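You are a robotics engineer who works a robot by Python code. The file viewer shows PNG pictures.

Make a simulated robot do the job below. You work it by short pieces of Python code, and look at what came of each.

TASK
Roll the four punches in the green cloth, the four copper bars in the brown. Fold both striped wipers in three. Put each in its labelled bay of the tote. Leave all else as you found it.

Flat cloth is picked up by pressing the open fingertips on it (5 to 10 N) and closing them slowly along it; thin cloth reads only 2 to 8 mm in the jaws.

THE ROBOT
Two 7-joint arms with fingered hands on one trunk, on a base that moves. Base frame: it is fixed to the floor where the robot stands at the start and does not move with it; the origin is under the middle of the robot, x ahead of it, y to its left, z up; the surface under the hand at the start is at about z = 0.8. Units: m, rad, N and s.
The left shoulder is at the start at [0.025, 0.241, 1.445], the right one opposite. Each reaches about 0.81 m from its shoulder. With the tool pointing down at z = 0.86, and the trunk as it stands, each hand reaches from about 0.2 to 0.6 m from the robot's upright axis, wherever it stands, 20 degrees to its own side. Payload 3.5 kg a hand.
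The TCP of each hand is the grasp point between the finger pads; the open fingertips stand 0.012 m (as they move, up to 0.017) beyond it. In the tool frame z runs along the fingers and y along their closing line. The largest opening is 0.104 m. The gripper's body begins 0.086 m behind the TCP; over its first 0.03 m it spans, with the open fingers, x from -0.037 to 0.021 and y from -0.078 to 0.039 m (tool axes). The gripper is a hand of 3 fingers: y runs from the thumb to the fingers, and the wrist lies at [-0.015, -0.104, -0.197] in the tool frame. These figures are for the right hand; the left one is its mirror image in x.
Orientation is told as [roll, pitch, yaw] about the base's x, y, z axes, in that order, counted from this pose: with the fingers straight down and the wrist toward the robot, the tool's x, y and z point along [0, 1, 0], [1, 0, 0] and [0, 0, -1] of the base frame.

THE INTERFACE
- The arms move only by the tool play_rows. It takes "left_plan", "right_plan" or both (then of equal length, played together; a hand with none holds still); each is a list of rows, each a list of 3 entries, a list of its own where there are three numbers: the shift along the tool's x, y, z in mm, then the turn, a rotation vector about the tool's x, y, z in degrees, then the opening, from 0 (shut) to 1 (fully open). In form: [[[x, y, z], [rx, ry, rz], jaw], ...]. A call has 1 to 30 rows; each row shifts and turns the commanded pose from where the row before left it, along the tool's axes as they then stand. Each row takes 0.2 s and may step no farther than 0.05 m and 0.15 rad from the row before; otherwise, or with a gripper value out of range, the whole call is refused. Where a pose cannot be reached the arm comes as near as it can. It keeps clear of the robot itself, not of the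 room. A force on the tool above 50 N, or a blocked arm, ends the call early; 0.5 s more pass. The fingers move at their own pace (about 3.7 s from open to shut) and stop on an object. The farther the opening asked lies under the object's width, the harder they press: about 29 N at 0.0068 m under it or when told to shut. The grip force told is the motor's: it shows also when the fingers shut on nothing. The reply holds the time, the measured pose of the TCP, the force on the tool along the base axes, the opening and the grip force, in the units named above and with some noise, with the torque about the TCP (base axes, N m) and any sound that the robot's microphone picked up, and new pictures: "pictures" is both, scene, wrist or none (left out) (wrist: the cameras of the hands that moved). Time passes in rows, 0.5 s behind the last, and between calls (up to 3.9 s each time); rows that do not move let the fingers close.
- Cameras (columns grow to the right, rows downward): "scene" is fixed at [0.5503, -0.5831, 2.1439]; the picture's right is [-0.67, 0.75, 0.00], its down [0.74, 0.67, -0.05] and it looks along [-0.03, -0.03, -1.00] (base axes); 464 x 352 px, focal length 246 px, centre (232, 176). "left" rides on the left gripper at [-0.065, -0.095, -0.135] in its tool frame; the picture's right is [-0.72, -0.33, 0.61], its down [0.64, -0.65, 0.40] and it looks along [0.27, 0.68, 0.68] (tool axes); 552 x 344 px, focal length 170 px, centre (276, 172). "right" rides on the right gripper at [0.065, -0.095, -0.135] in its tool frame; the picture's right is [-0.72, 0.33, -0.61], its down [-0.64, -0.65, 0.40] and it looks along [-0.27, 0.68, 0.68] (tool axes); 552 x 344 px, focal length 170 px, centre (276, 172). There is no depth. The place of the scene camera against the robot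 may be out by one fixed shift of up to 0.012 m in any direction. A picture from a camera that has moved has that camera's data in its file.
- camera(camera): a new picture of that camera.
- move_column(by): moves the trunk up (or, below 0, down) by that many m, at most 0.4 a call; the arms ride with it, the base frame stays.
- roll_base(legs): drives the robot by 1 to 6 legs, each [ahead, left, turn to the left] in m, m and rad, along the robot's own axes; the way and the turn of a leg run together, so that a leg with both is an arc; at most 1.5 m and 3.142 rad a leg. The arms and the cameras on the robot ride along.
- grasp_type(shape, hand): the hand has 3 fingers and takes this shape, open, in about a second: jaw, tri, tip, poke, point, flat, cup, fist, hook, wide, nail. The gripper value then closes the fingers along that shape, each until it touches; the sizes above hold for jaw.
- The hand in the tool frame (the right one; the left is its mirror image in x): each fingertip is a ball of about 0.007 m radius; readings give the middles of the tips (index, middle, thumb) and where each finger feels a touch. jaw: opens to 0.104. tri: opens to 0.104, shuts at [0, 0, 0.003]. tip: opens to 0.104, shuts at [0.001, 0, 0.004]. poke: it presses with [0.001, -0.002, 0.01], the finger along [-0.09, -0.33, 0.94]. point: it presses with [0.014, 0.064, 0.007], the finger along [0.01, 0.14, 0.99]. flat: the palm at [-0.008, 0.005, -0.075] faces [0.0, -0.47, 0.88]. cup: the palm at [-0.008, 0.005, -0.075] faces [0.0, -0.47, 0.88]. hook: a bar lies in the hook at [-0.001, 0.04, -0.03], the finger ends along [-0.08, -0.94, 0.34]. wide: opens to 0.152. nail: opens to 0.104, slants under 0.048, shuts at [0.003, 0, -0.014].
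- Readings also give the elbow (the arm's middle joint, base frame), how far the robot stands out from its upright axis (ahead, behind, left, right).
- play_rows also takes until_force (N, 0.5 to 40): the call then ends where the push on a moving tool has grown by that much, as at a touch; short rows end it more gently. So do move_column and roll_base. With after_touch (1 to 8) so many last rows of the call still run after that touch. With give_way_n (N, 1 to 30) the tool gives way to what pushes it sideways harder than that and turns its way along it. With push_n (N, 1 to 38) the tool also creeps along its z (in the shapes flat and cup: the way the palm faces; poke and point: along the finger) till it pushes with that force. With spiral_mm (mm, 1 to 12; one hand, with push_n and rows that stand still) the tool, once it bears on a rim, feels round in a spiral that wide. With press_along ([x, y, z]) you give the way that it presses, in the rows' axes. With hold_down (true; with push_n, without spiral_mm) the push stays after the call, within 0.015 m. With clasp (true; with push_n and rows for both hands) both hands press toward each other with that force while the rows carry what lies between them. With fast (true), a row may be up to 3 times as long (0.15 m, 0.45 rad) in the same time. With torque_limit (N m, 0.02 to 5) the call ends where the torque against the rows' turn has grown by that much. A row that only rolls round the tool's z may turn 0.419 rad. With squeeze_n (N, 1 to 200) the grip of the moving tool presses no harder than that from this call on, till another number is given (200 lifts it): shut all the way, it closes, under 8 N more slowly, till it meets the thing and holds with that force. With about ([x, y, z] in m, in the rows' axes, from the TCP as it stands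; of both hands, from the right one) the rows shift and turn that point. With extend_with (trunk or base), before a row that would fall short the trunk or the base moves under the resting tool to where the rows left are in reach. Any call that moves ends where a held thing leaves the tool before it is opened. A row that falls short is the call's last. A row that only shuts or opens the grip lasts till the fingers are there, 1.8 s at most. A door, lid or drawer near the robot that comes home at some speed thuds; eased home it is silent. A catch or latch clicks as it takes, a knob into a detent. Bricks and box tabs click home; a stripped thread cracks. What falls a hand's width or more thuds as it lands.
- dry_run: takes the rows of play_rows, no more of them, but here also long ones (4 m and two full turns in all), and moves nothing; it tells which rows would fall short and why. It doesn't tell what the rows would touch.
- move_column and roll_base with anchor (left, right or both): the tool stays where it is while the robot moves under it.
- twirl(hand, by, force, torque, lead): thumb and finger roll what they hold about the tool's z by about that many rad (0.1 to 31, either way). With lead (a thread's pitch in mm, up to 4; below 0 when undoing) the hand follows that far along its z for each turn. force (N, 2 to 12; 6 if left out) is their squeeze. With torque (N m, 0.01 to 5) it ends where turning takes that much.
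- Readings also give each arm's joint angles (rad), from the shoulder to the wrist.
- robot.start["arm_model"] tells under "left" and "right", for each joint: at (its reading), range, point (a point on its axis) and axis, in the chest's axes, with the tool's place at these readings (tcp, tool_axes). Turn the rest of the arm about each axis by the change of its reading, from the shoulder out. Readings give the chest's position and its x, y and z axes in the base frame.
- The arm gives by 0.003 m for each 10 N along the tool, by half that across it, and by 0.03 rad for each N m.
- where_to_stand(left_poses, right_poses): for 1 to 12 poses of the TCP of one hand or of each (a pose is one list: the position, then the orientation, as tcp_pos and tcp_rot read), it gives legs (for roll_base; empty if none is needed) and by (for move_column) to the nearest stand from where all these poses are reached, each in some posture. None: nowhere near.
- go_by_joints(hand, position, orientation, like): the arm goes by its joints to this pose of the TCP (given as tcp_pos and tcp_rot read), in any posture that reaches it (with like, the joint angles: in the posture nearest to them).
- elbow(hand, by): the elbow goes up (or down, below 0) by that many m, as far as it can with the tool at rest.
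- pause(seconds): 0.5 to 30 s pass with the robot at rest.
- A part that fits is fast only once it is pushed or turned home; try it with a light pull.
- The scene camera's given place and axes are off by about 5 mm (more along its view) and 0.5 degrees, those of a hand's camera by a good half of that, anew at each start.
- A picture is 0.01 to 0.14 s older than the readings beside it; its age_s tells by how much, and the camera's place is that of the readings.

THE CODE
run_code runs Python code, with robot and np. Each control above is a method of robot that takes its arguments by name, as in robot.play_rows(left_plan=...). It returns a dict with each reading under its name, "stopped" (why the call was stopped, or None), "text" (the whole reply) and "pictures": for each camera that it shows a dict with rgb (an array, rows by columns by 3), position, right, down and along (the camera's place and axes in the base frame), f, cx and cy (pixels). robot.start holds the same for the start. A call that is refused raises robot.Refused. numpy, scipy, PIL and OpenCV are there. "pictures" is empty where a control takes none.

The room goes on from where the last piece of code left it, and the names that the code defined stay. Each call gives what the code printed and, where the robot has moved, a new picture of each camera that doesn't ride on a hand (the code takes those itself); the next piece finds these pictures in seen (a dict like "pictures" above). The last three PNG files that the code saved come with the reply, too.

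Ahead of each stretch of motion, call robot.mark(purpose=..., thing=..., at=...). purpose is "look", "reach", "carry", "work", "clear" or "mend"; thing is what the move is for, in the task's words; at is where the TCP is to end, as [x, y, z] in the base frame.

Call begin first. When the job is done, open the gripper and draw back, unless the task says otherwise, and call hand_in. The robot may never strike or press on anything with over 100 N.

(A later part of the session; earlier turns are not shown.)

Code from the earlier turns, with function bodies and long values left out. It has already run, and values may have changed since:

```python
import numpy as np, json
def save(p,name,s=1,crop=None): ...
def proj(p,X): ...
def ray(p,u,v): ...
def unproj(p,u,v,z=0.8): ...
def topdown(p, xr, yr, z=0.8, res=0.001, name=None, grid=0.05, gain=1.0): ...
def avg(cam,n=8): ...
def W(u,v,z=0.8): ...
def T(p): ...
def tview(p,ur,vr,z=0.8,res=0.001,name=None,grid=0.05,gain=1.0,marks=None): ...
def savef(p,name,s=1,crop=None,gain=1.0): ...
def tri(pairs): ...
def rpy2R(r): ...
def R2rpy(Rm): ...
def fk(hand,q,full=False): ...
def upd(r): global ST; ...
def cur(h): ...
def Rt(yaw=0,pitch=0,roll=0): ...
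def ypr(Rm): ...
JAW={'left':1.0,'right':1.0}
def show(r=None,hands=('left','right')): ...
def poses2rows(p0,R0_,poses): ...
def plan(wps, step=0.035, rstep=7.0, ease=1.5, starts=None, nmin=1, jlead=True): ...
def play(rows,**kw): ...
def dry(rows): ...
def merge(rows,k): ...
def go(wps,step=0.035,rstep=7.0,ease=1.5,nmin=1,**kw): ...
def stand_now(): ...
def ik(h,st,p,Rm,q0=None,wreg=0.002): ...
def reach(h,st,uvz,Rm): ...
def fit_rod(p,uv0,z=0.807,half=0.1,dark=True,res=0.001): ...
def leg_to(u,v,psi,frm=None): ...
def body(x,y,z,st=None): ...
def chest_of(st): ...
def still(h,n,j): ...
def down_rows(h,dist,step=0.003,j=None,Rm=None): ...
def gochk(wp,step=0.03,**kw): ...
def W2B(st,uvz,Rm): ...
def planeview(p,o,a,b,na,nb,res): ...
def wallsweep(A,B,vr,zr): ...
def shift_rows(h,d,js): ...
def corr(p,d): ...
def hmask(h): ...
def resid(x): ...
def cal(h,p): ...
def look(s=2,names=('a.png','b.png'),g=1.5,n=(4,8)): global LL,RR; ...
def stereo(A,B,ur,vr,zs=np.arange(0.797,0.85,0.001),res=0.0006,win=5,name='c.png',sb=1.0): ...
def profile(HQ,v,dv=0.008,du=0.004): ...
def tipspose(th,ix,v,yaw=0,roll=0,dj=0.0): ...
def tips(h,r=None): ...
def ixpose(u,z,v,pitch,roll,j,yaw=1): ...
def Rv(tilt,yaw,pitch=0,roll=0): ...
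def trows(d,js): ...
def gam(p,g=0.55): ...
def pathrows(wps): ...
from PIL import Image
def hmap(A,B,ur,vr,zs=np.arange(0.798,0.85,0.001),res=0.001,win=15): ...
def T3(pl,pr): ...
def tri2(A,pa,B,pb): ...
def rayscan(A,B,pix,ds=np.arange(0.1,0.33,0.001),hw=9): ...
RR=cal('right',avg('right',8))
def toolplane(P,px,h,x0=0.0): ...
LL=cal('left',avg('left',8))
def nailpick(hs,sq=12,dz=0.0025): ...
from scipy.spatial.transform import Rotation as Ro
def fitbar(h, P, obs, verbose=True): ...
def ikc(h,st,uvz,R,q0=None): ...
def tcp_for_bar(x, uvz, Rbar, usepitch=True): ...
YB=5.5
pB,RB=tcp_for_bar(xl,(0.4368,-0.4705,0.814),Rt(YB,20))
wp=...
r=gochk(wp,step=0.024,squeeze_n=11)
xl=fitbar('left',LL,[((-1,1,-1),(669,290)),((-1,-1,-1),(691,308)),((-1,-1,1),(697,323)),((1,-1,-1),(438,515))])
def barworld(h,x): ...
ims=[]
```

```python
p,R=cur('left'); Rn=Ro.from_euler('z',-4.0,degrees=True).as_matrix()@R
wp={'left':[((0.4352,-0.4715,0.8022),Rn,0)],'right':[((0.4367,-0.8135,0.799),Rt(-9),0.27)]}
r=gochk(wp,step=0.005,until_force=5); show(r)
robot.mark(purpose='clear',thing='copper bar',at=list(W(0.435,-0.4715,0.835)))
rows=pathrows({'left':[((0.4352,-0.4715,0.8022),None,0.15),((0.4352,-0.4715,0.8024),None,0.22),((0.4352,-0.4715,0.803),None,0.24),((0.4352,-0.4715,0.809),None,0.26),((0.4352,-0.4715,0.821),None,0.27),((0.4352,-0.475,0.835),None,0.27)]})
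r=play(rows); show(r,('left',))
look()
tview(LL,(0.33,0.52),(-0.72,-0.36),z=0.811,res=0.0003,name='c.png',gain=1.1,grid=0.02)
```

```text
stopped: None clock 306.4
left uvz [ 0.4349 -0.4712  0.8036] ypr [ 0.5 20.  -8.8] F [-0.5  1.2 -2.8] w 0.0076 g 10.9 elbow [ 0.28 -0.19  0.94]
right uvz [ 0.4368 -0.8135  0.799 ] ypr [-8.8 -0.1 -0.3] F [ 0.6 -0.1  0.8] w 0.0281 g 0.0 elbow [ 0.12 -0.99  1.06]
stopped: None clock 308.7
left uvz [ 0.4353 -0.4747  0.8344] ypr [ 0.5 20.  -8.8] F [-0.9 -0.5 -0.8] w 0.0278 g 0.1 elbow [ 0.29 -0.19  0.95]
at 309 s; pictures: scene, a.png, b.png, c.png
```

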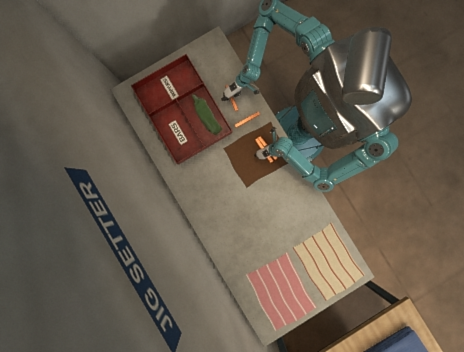

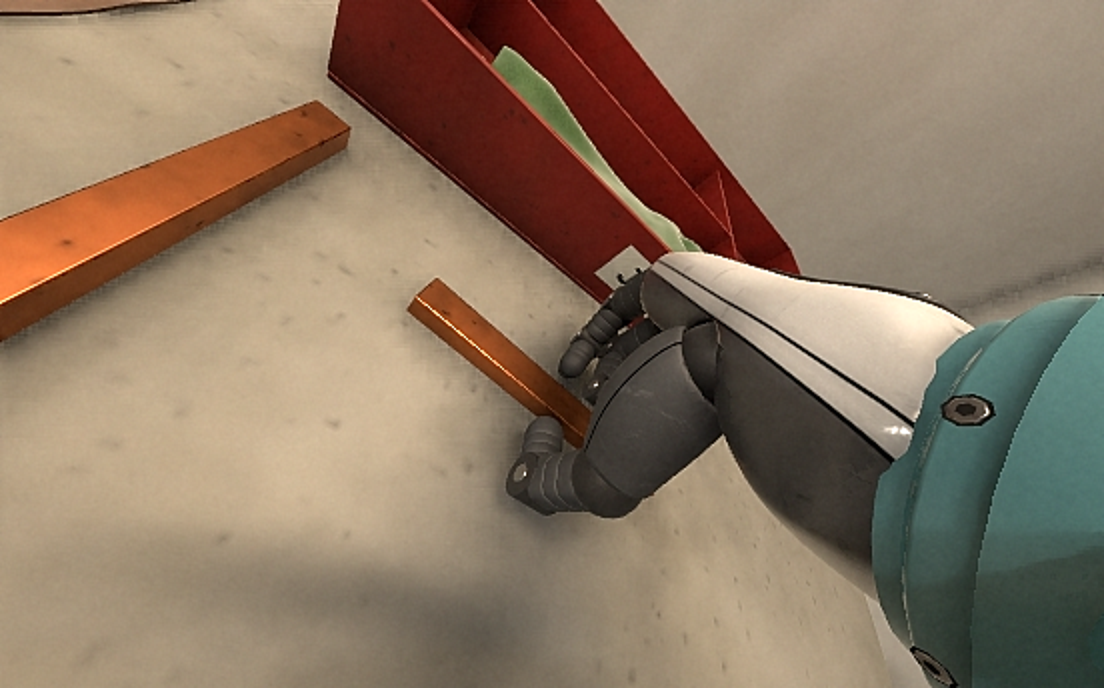

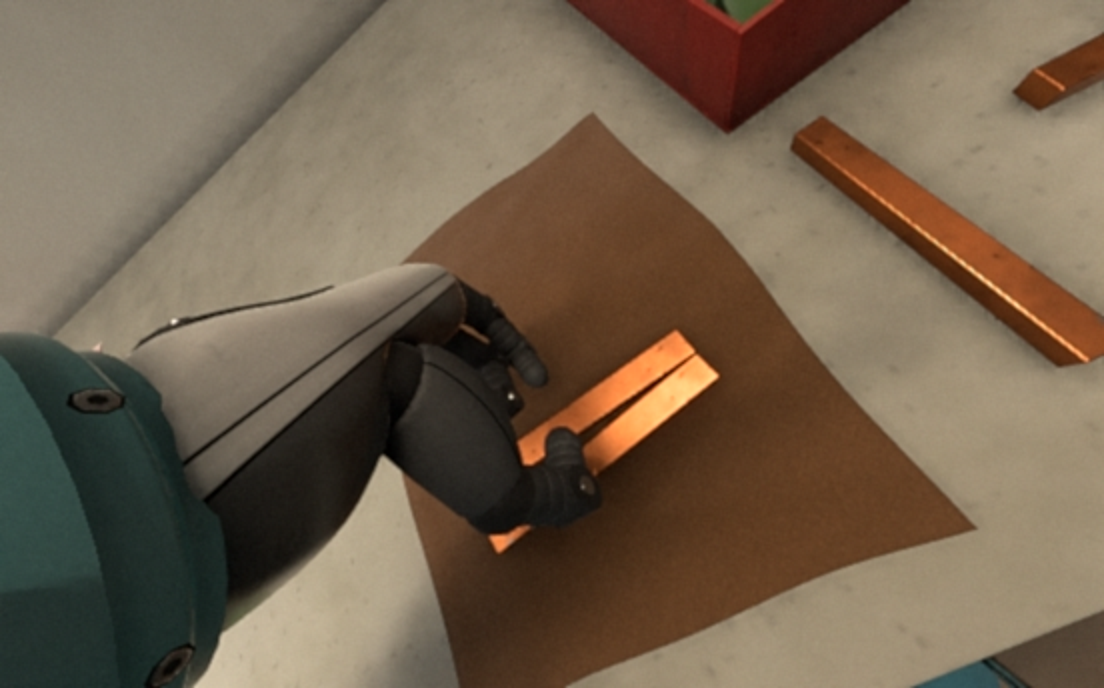

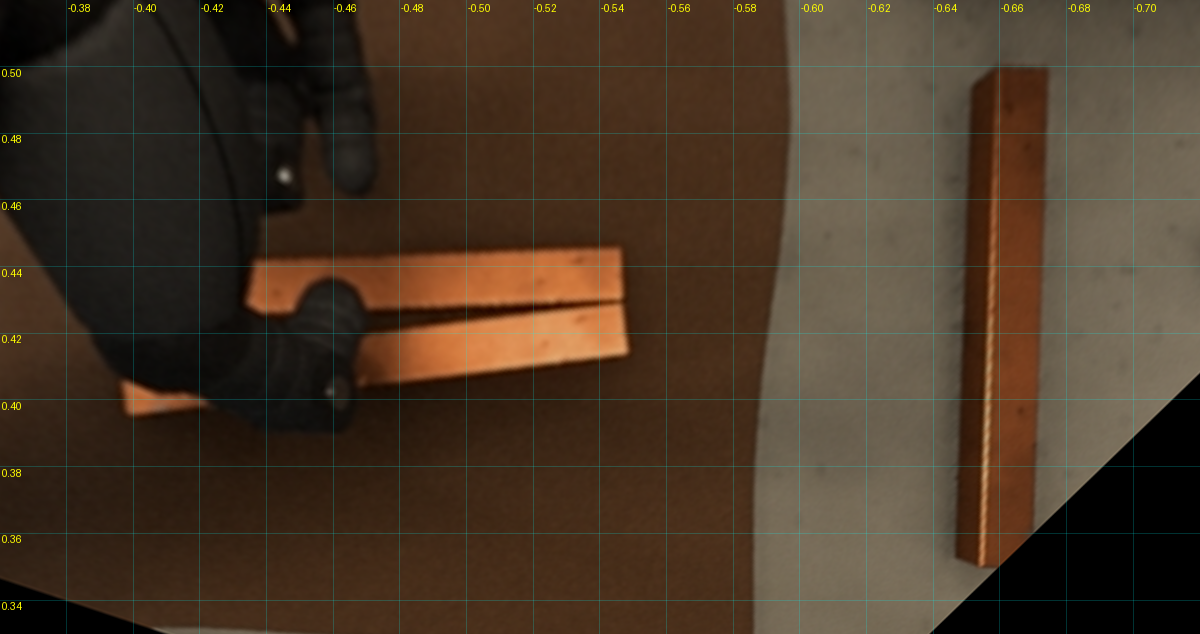

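```python
robot.mark(purpose='reach',thing='the last two copper bars',at=list(W(0.4288,-0.6634,0.793)))
wp={'left':[((0.432,-0.58,0.842),Rt(-52,8,-3),0.27),((0.4288,-0.6625,0.826),Rt(-92),0.27),((0.4288,-0.6634,0.799),Rt(-92),0.27)]}
r=gochk(wp,step=0.018,rstep=8); show(r)
r=nailpick(('left','right'),sq=9.5)
robot.mark(purpose='carry',thing='the last two copper bars',at=list(W(0.415,-0.472,0.83)))
rows={h:[[[0,0,-z],[0,0,0],0.0] for z in (4,7,8,8)] for h in ('left','right')}
r=play(rows); show(r)
look()
```

```text
stopped: None clock 312.2
left uvz [ 0.4282 -0.6642  0.7992] ypr [-92.1   0.1  -0.2] F [-0.8  0.4 -0.2] w 0.0281 g 0.1 elbow [ 0.36 -0.3   1.03]
right uvz [ 0.4368 -0.8133  0.7993] ypr [-8.8 -0.1 -0.3] F [-0.2  0.4  0.3] w 0.0281 g 0.0 elbow [ 0.12 -0.99  1.06]
stopped: None clock 313.4
left uvz [ 0.4283 -0.6645  0.7931] ypr [-92.   -0.1  -0.2] F [0.  0.6 3.2] w 0.0284 g 0.0 elbow [ 0.36 -0.3   1.03]
right uvz [ 0.437  -0.8134  0.7931] ypr [-8.8 -0.2 -0.3] F [ 0.7 -0.3  2.4] w 0.0284 g 0.1 elbow [ 0.12 -0.98  1.05]
stopped: None clock 315.8
left uvz [ 0.4283 -0.6644  0.7933] ypr [-92.1  -0.1  -0.2] F [-0.9 -1.1  3.1] w 0.0116 g 9.7 elbow [ 0.36 -0.3   1.03]
right uvz [ 0.4369 -0.8133  0.793 ] ypr [-8.7 -0.2 -0.3] F [0.5 0.8 3.4] w 0.0116 g 9.3 elbow [ 0.12 -0.98  1.05]
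stopped: None clock 317.7
left uvz [ 0.4283 -0.6647  0.8184] ypr [-92.    0.1  -0.2] F [-0.6  0.8 -3.3] w 0.0108 g 9.5 elbow [ 0.37 -0.29  1.04]
right uvz [ 0.4373 -0.8136  0.8188] ypr [-8.8 -0.1 -0.3] F [-0.1  0.6 -3.3] w 0.0108 g 9.5 elbow [ 0.12 -0.99  1.07]
at 318 s; pictures: scene, a.png, b.png
```

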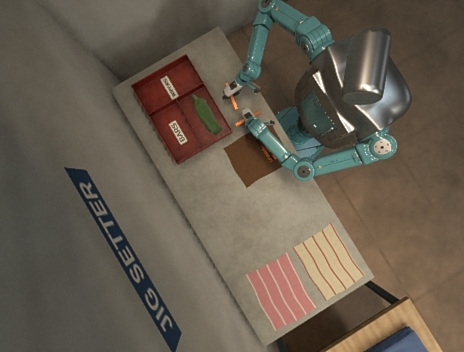

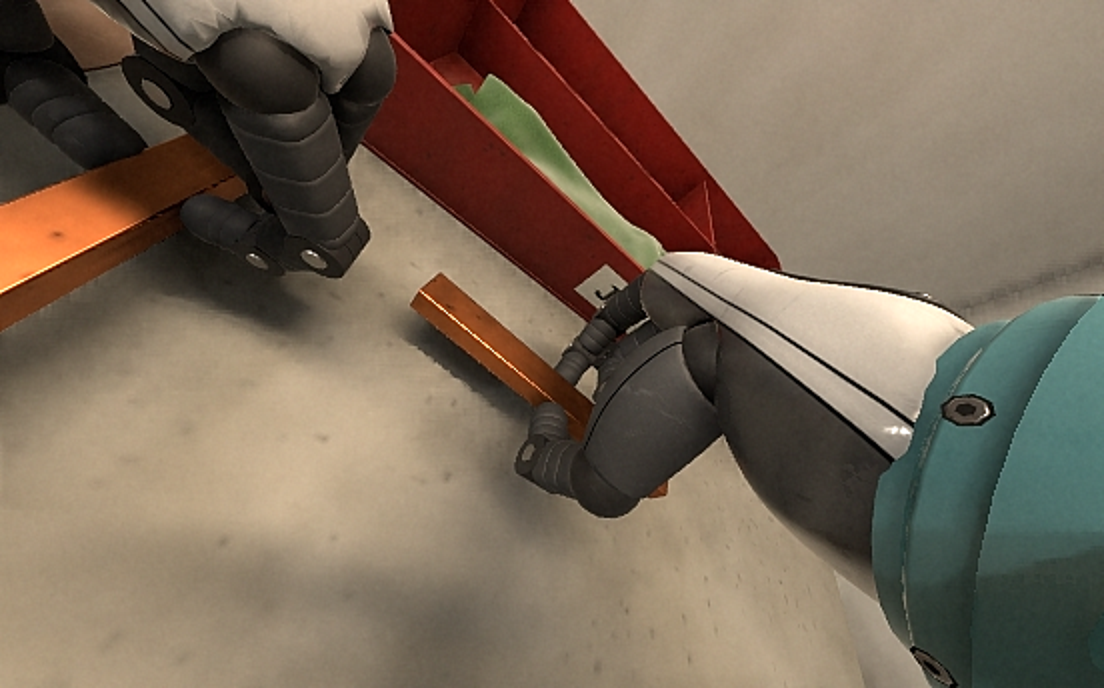

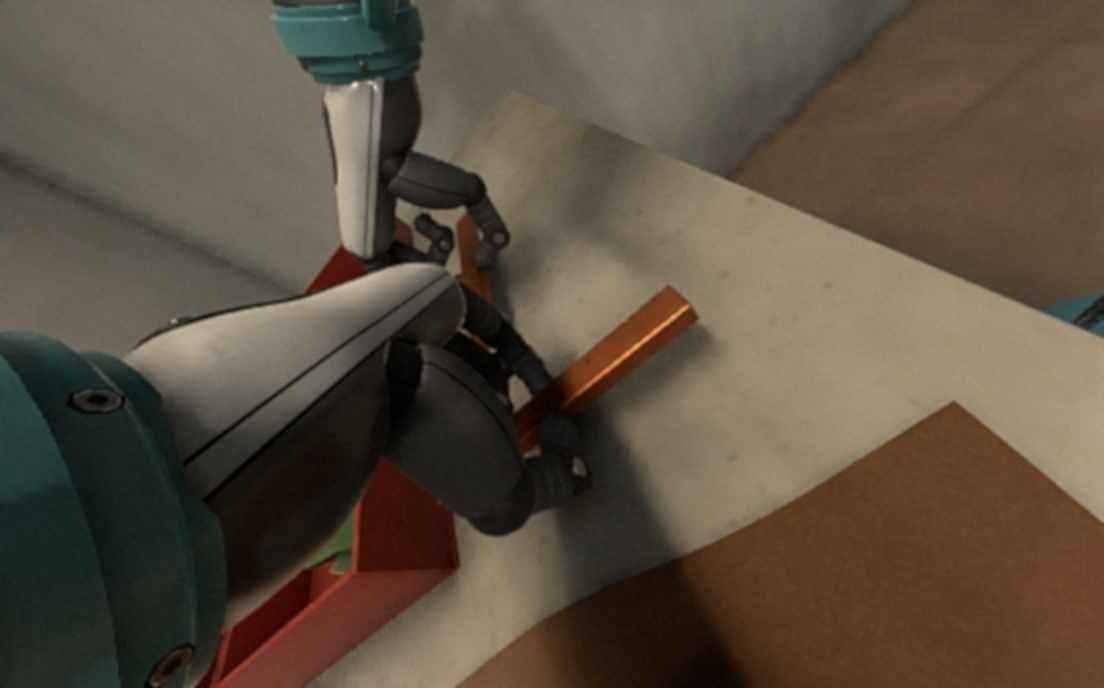

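```python
xl=fitbar('left',LL,[((-1,1,-1),(668,284)),((-1,-1,-1),(690,304)),((-1,-1,1),(698,318))])
xr=fitbar('right',RR,[((1,1,-1),(441,272)),((1,-1,-1),(420,290)),((1,-1,1),(409,307)),((-1,-1,1),(666,495))])
xl=np.r_[-0.002,-0.0005,-0.012,np.radians([0,5,-2])]
pC,RC=tcp_for_bar(xl,(0.4145,-0.4725,0.817),Rt(4.5)); print(pC,ypr(RC))
wp={'left':[((0.422,-0.57,0.835),Rt(-45),0),((pC[0],pC[1],pC[2]+0.018),RC,0)],
    'right':[((0.437,-0.78,0.83),Rt(-3,4),0),((0.437,-0.705,0.835),Rt(3,12),0)]}
r=gochk(wp,step=0.018,rstep=7); show(r)
look()
tview(LL,(0.33,0.52),(-0.72,-0.36),z=0.838,res=0.0003,name='c.png',gain=1.1,grid=0.02)
```

```text
left centre [ -2.3  -0.1 -12. ] rot deg [0.3 1.7 0.8] res [ 0.4  0.1 -0.2  0.4 -0.2 -0.5 -0.1 -0.1 -0.   0.1]
right centre [  3.9   0.8 -14.1] rot deg [ 1.6 -6.8  2.4] res [-0.7  1.  -0.8  0.5  1.6 -0.9 -0.7  0.1  0.5  0.5 -1.5  0.6]
(np.float64(0.41497662646302047), np.float64(-0.47153153028555467), np.float64(0.8048721438981594)) [ 2.5 -0.1 -5. ]
stopped: None clock 321.4
left uvz [ 0.4162 -0.4709  0.8223] ypr [ 2.4 -0.1 -5.2] F [-0.3  0.4 -3. ] w 0.0113 g 9.3 elbow [ 0.29 -0.17  0.95]
right uvz [ 0.4373 -0.705   0.8353] ypr [ 2.7 12.1  0.1] F [-0.   0.1 -2. ] w 0.01 g 9.5 elbow [ 0.2  -0.93  1.  ]
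at 321 s; pictures: scene, a.png, b.png, c.png
```

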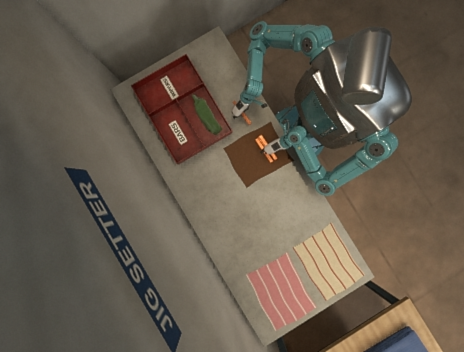

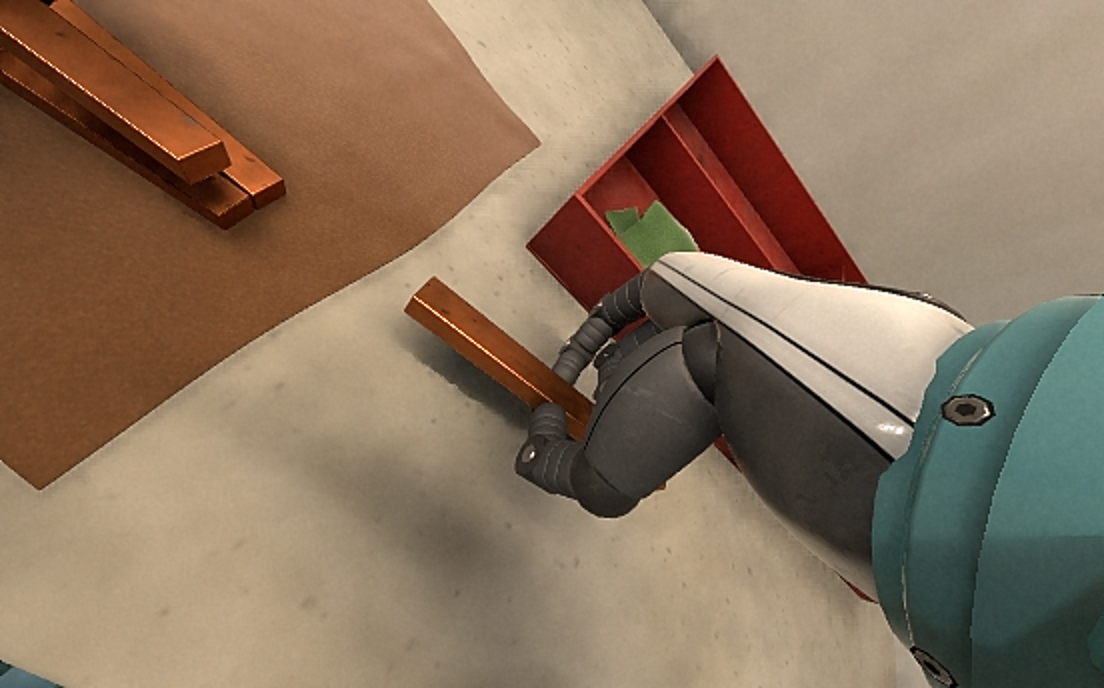

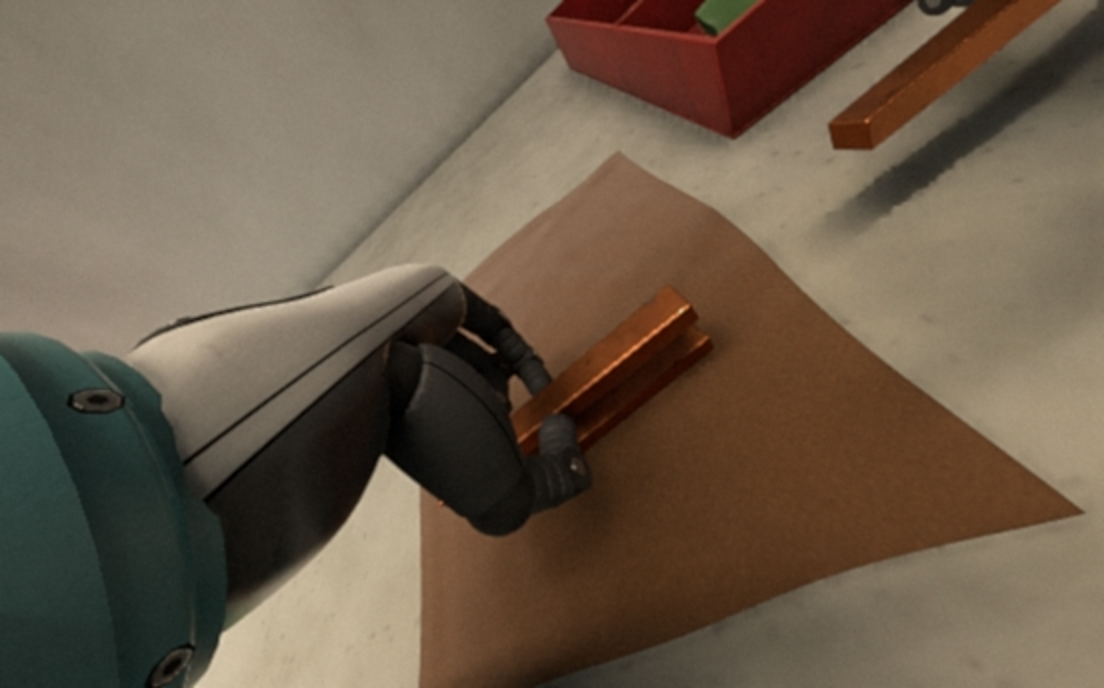

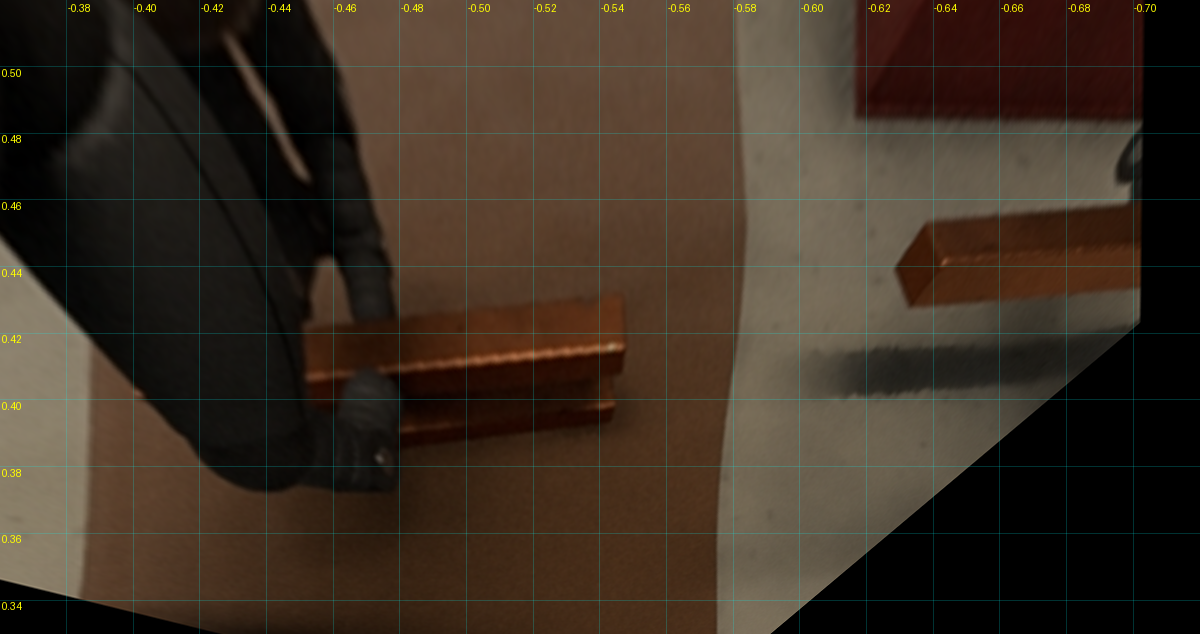

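```python
print('C right end top near',tri2(LL,(690/2,304/2),RR,(178/2,160/2)),'far',tri2(LL,(668/2,284/2),RR,(223/2,140/2)))
print('A right end top near',tri2(LL,(708/2,337/2),RR,(218/2,216/2)))
print('D left end top near',tri2(LL,(868/2,122/2),RR,(416/2,293/2)),'far',tri2(LL,(829/2,123/2),RR,(436/2,276/2)))
wp={'left':[((0.4145,-0.4715,0.8042),Rt(2.5,0,-3),0)]}
r=gochk(wp,step=0.005,until_force=5); show(r,('left',))
robot.mark(purpose='clear',thing='copper bar',at=list(W(0.4145,-0.46,0.845)))
rows={'left':still('left',3,0.25)+[[[0,0,-z],[0,0,0],0.27] for z in (5,12,16)]}
r=play(rows); show(r,('left',))
look()
tview(LL,(0.33,0.52),(-0.62,-0.36),z=0.821,res=0.0003,name='c.png',gain=1.3,grid=0.02)
```

```text
C right end top near (array([ 0.4116, -0.5467,  0.8441]), 0.0004) far (array([ 0.427 , -0.5457,  0.8439]), 0.0001)
A right end top near (array([ 0.4146, -0.5481,  0.8112]), 0.0005)
D left end top near (array([ 0.4267, -0.6276,  0.854 ]), 0.0018) far (array([ 0.4409, -0.627 ,  0.8503]), 0.0003)
stopped: None clock 322.8
left uvz [ 0.4144 -0.472   0.8062] ypr [ 2.3 -0.1 -3. ] F [-0.3  0.   0. ] w 0.0116 g 9.5 elbow [ 0.28 -0.18  0.95]
stopped: None clock 325.2
left uvz [ 0.4136 -0.4708  0.8373] ypr [ 2.3  0.  -3.1] F [-1.4  0.3 -0.8] w 0.0281 g 0.0 elbow [ 0.3  -0.18  0.96]
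at 325 s; pictures: scene, a.png, b.png, c.png
```

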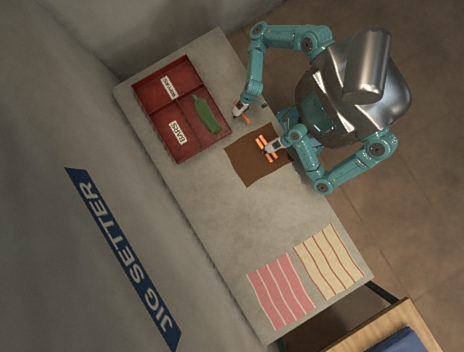

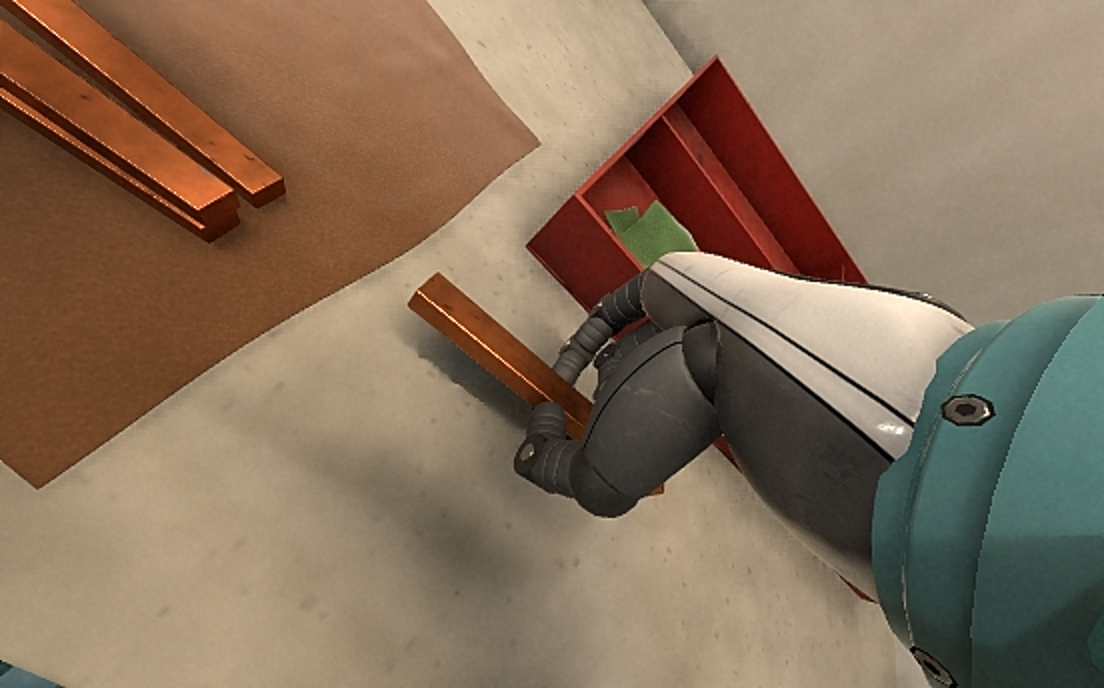

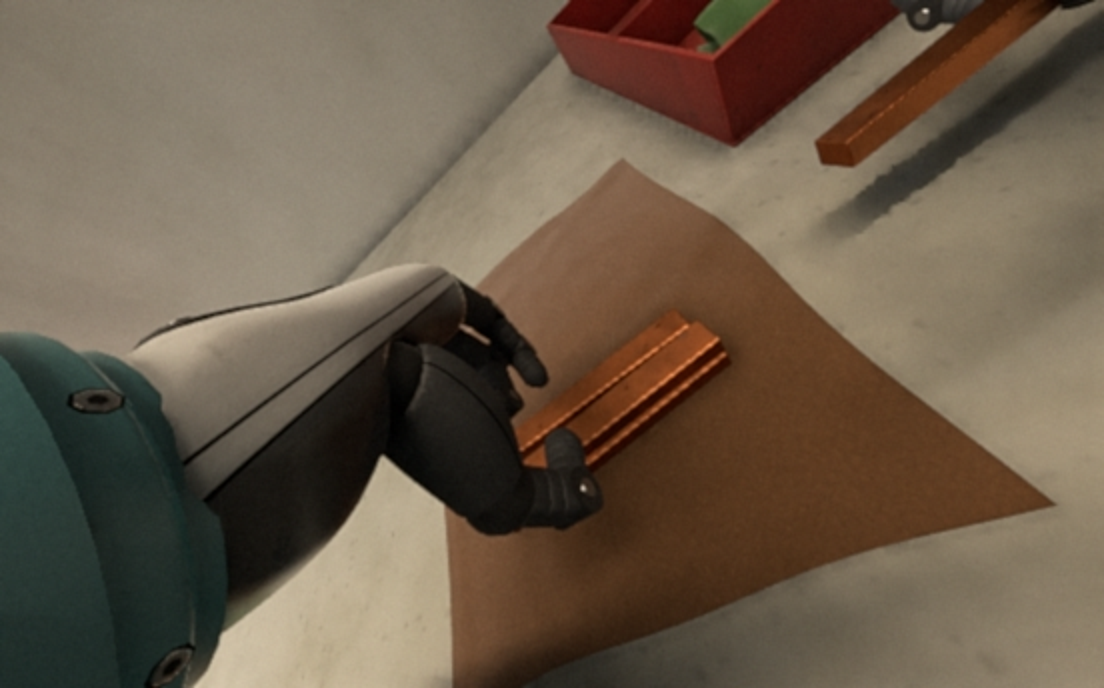

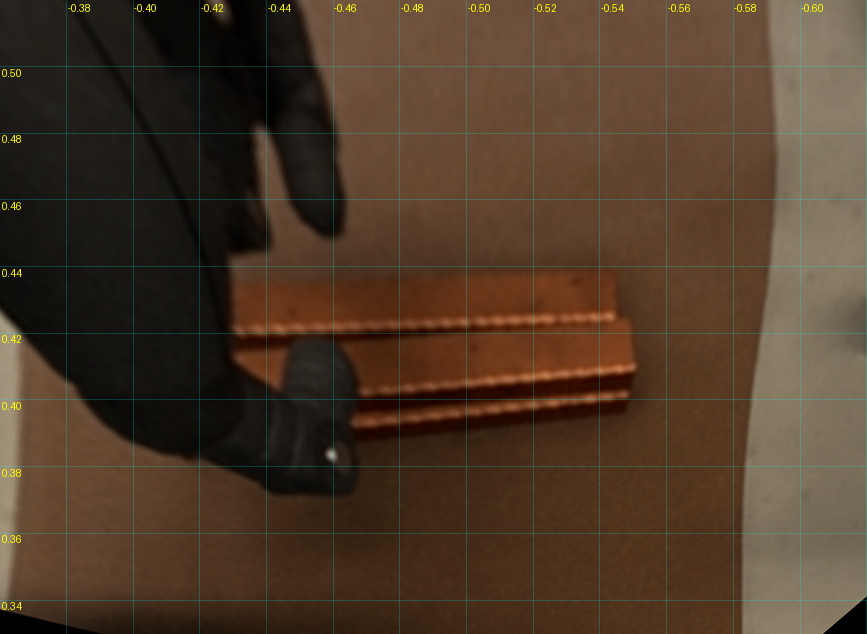

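```python
xr=fitbar('right',RR,[((1,1,-1),(439,272)),((1,-1,-1),(418,289)),((1,-1,1),(407,306)),((-1,-1,1),(662,493))])
xr=np.r_[0.003,0.0003,-0.0128,np.radians([0,-1,0.5])]
pD,RD=tcp_for_bar(xr,(0.4355,-0.472,0.8205),Rt(2.5,25)); print(pD,ypr(RD))
robot.mark(purpose='carry',thing='last copper bar onto the brown cloth',at=list(W(*pD)))
wp={'left':[((0.39,-0.38,0.852),Rt(-25),0.27),((0.36,-0.31,0.85),Rt(-60),0.27)],
    'right':[((0.434,-0.56,0.845),Rt(2.5,22),0),((pD[0],pD[1],pD[2]+0.018),RD,0)]}
r=gochk(wp,step=0.02,rstep=7); show(r)
look()
tview(RR,(0.36,0.50),(-0.60,-0.34),z=0.843,res=0.0003,name='c.png',gain=1.1,grid=0.02)
```

```text
right centre [  4.2   0.8 -13.7] rot deg [ 1.8 -5.5  1.6] res [-0.7  0.4 -0.7  0.7  1.5 -0.8 -0.6  0.2  0.5  0.6 -1.2  0.6]
(np.float64(0.42994674318795434), np.float64(-0.4750237663367772), np.float64(0.8089696844830663)) [ 3.1 25.   1.2]
stopped: None clock 328.6
left uvz [ 0.3604 -0.3099  0.8507] ypr [-59.9   0.2   0.2] F [-0.6  0.7  0. ] w 0.0281 g 0.0 elbow [0.21 0.04 1.11]
right uvz [ 0.4299 -0.4748  0.8264] ypr [ 3.1 25.   1.2] F [-0.9  1.5 -2.8] w 0.0103 g 9.9 elbow [ 0.32 -0.75  0.98]
at 329 s; pictures: scene, a.png, b.png, c.png
```

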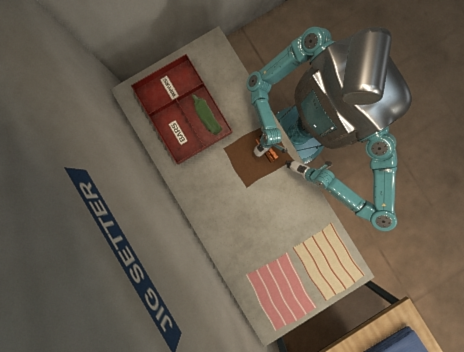

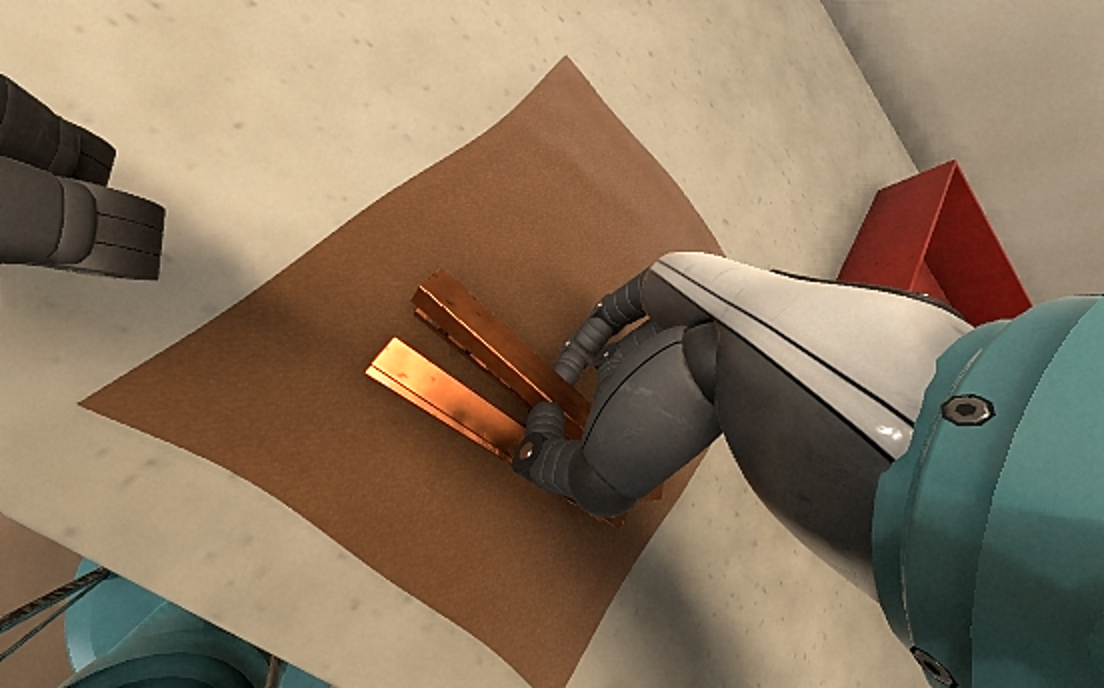

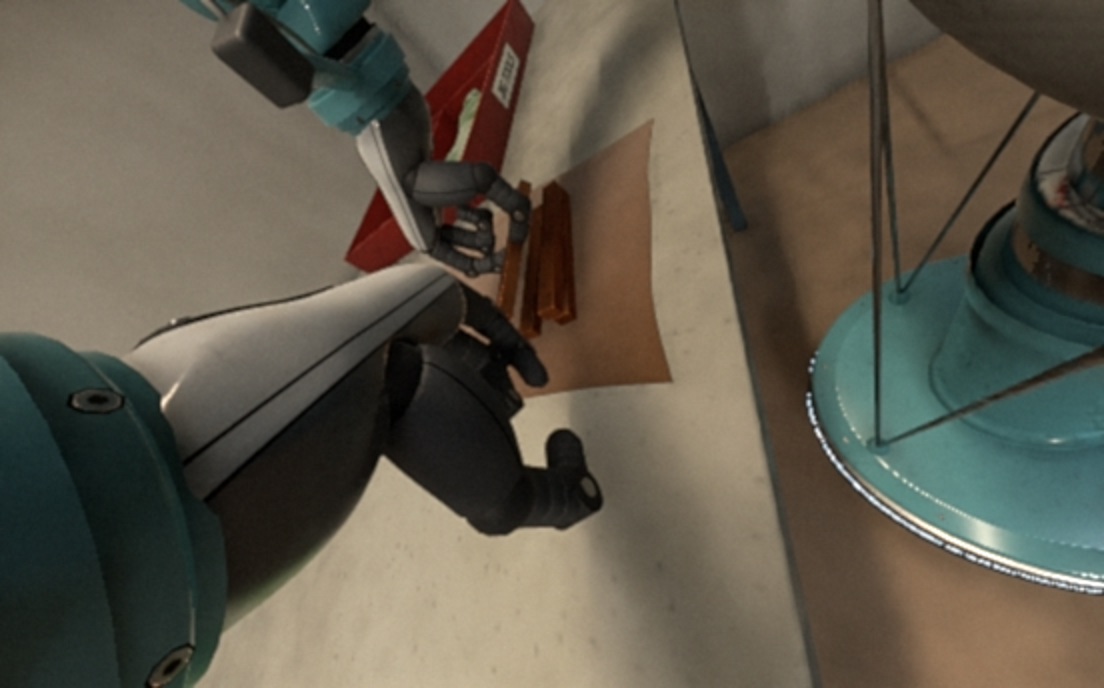

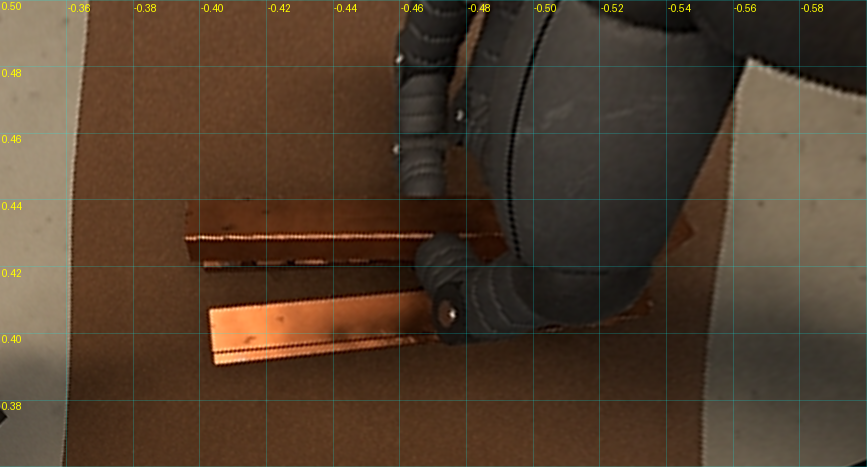

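```python
p,R=cur('right'); Rn=Ro.from_euler('z',1.0,degrees=True).as_matrix()@R
wp={'right':[((0.4305,-0.4755,0.8092),Rn,0)]}
r=gochk(wp,step=0.005,until_force=4.5); show(r,('right',))
robot.mark(purpose='clear',thing='copper bar',at=list(W(0.43,-0.485,0.845)))
rows=pathrows({'right':[((0.4305,-0.4755,0.8092),None,0.15),((0.4305,-0.4755,0.8094),None,0.22),((0.4305,-0.4755,0.810),None,0.24),((0.4305,-0.4755,0.816),None,0.26),((0.4305,-0.477,0.828),None,0.27),((0.4305,-0.485,0.843),None,0.27)]})
r=play(rows); show(r,('right',))
look()
tview(RR,(0.30,0.66),(-0.64,-0.30),z=0.802,res=0.0004,name='c.png',gain=1.1,grid=0.02)
```

```text
stopped: stopped in row 5 (right hand): the force on the tool changed by as much as was asked; the commanded pose now lies on the row's line, as far along as the tool got clock 330.4
right uvz [ 0.4308 -0.4756  0.8113] ypr [ 4.1 25.1  1.2] F [-0.   1.1 -0.8] w 0.0105 g 9.4 elbow [ 0.33 -0.75  0.98]
stopped: None clock 332.7
right uvz [ 0.4295 -0.485   0.8428] ypr [ 4.2 25.1  1.3] F [-0.6  1.5 -0.9] w 0.0286 g 0.0 elbow [ 0.33 -0.76  0.99]
at 333 s; pictures: scene, a.png, b.png, c.png
```

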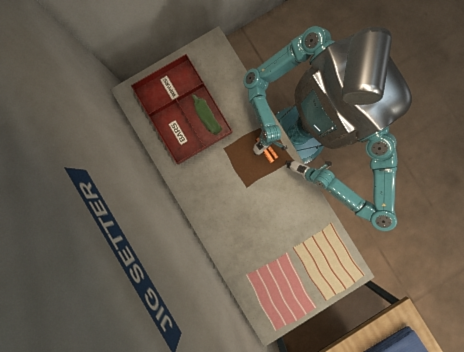

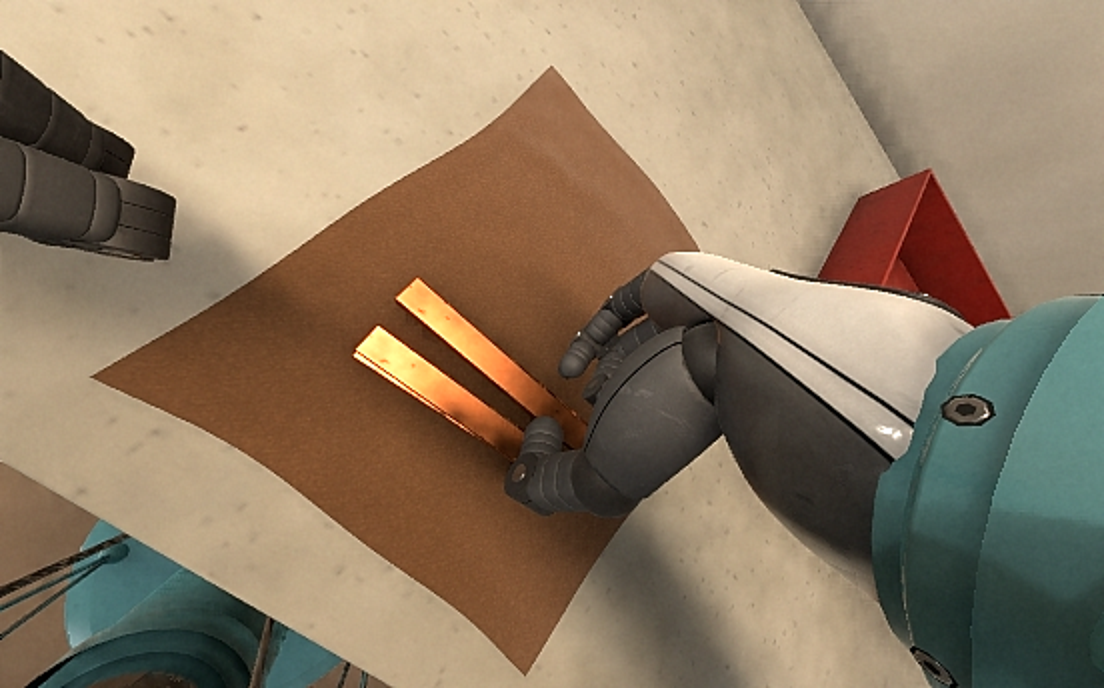

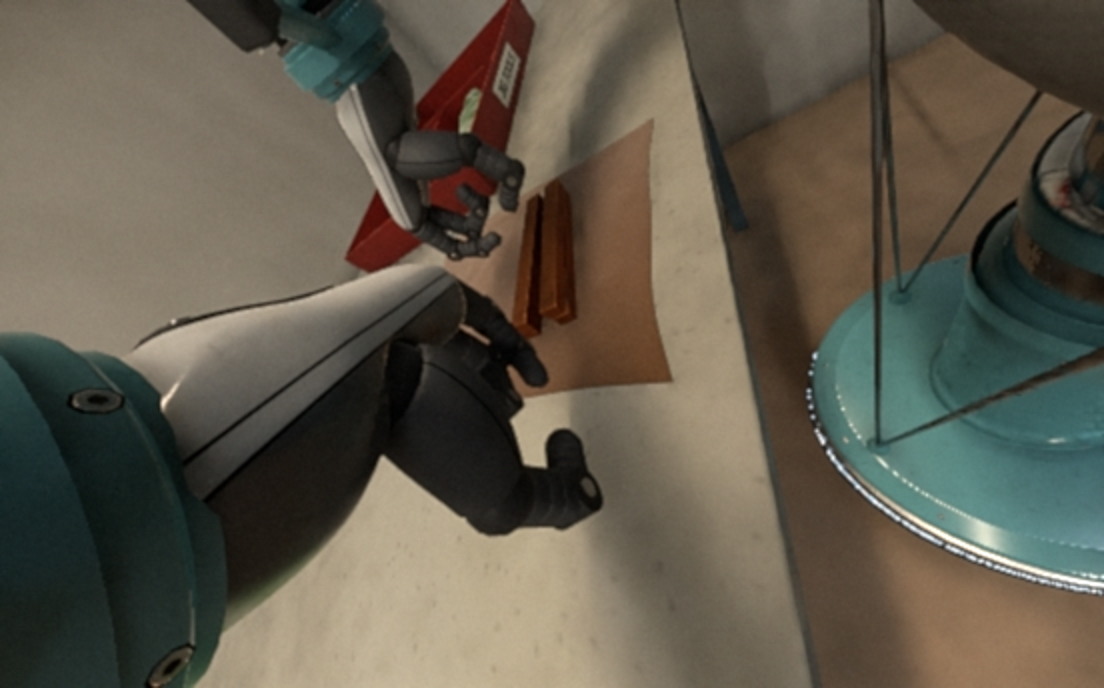

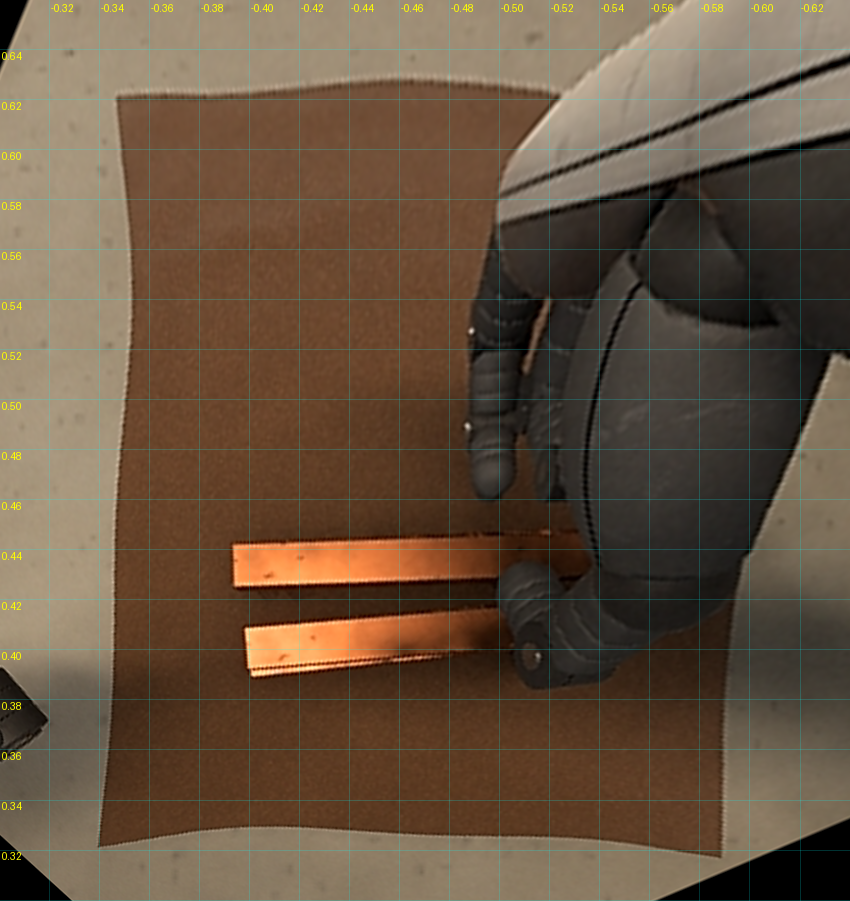

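```python
robot.mark(purpose='work',thing='the four copper bars (close up the stack)',at=list(W(0.421,-0.470,0.8155)))
r=gochk({'right':[((0.421,-0.472,0.848),Rt(3),0.27)]},step=0.02,rstep=7)
upd(robot.grasp_type(shape='jaw',hand='right')); upd(robot.grasp_type(shape='jaw',hand='left'))
JAW['left']=1.0; JAW['right']=1.0
js=np.linspace(0.94,0.62,7); zs=[0.845,0.840,0.834,0.828,0.822,0.818,0.8155]
lp=[(0.357,-0.313,0.849),(0.353,-0.318,0.848),(0.349,-0.324,0.846),(0.346,-0.33,0.844),(0.344,-0.334,0.843),(0.343,-0.336,0.842),(0.342,-0.337,0.842)]
rows=pathrows({'right':[((0.421,-0.470,z),Rt(3),j) for z,j in zip(zs,js)],
               'left':[(p,Rt(-60-2.5*(i+1)),j) for i,(p,j) in enumerate(zip(lp,np.linspace(0.94,0.6,7)))]})
print(dry(rows)['text'][:100])
r=play(rows); show(r)
rows={'right':[[[0,0,0],[0,0,0],j] for j in (0.56,0.50,0.45,0.40,0.36,0.32,0.28,0.25,0.24)],
      'left':still('left',9,0.49)}
r=play(rows,squeeze_n=8); show(r)
look()
```

```text
every row is in reach
left fingertips at the last pose, as now bent (base frame): [[0.217, -0.479, 0
stopped: None clock 338.4
left uvz [ 0.3417 -0.3374  0.8421] ypr [-77.6   0.    0.1] F [-0.9  1.2 -0.2] w 0.0618 g 0.1 elbow [0.24 0.02 1.1 ]
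right uvz [ 0.421  -0.4694  0.8155] ypr [ 3.   0.1 -0. ] F [-0.5  0.5  0.4] w 0.0672 g 0.1 elbow [ 0.31 -0.77  0.97]
stopped: None clock 342.5
left uvz [ 0.3419 -0.3373  0.8421] ypr [-77.5   0.    0. ] F [-0.7  1.3 -0.2] w 0.0497 g 0.0 elbow [0.24 0.03 1.1 ]
right uvz [ 0.421  -0.4694  0.8154] ypr [ 3.   0.1 -0. ] F [ 0.   1.4 -0.1] w 0.0297 g 8.0 elbow [ 0.31 -0.77  0.97]
at 343 s; pictures: scene, a.png, b.png
```

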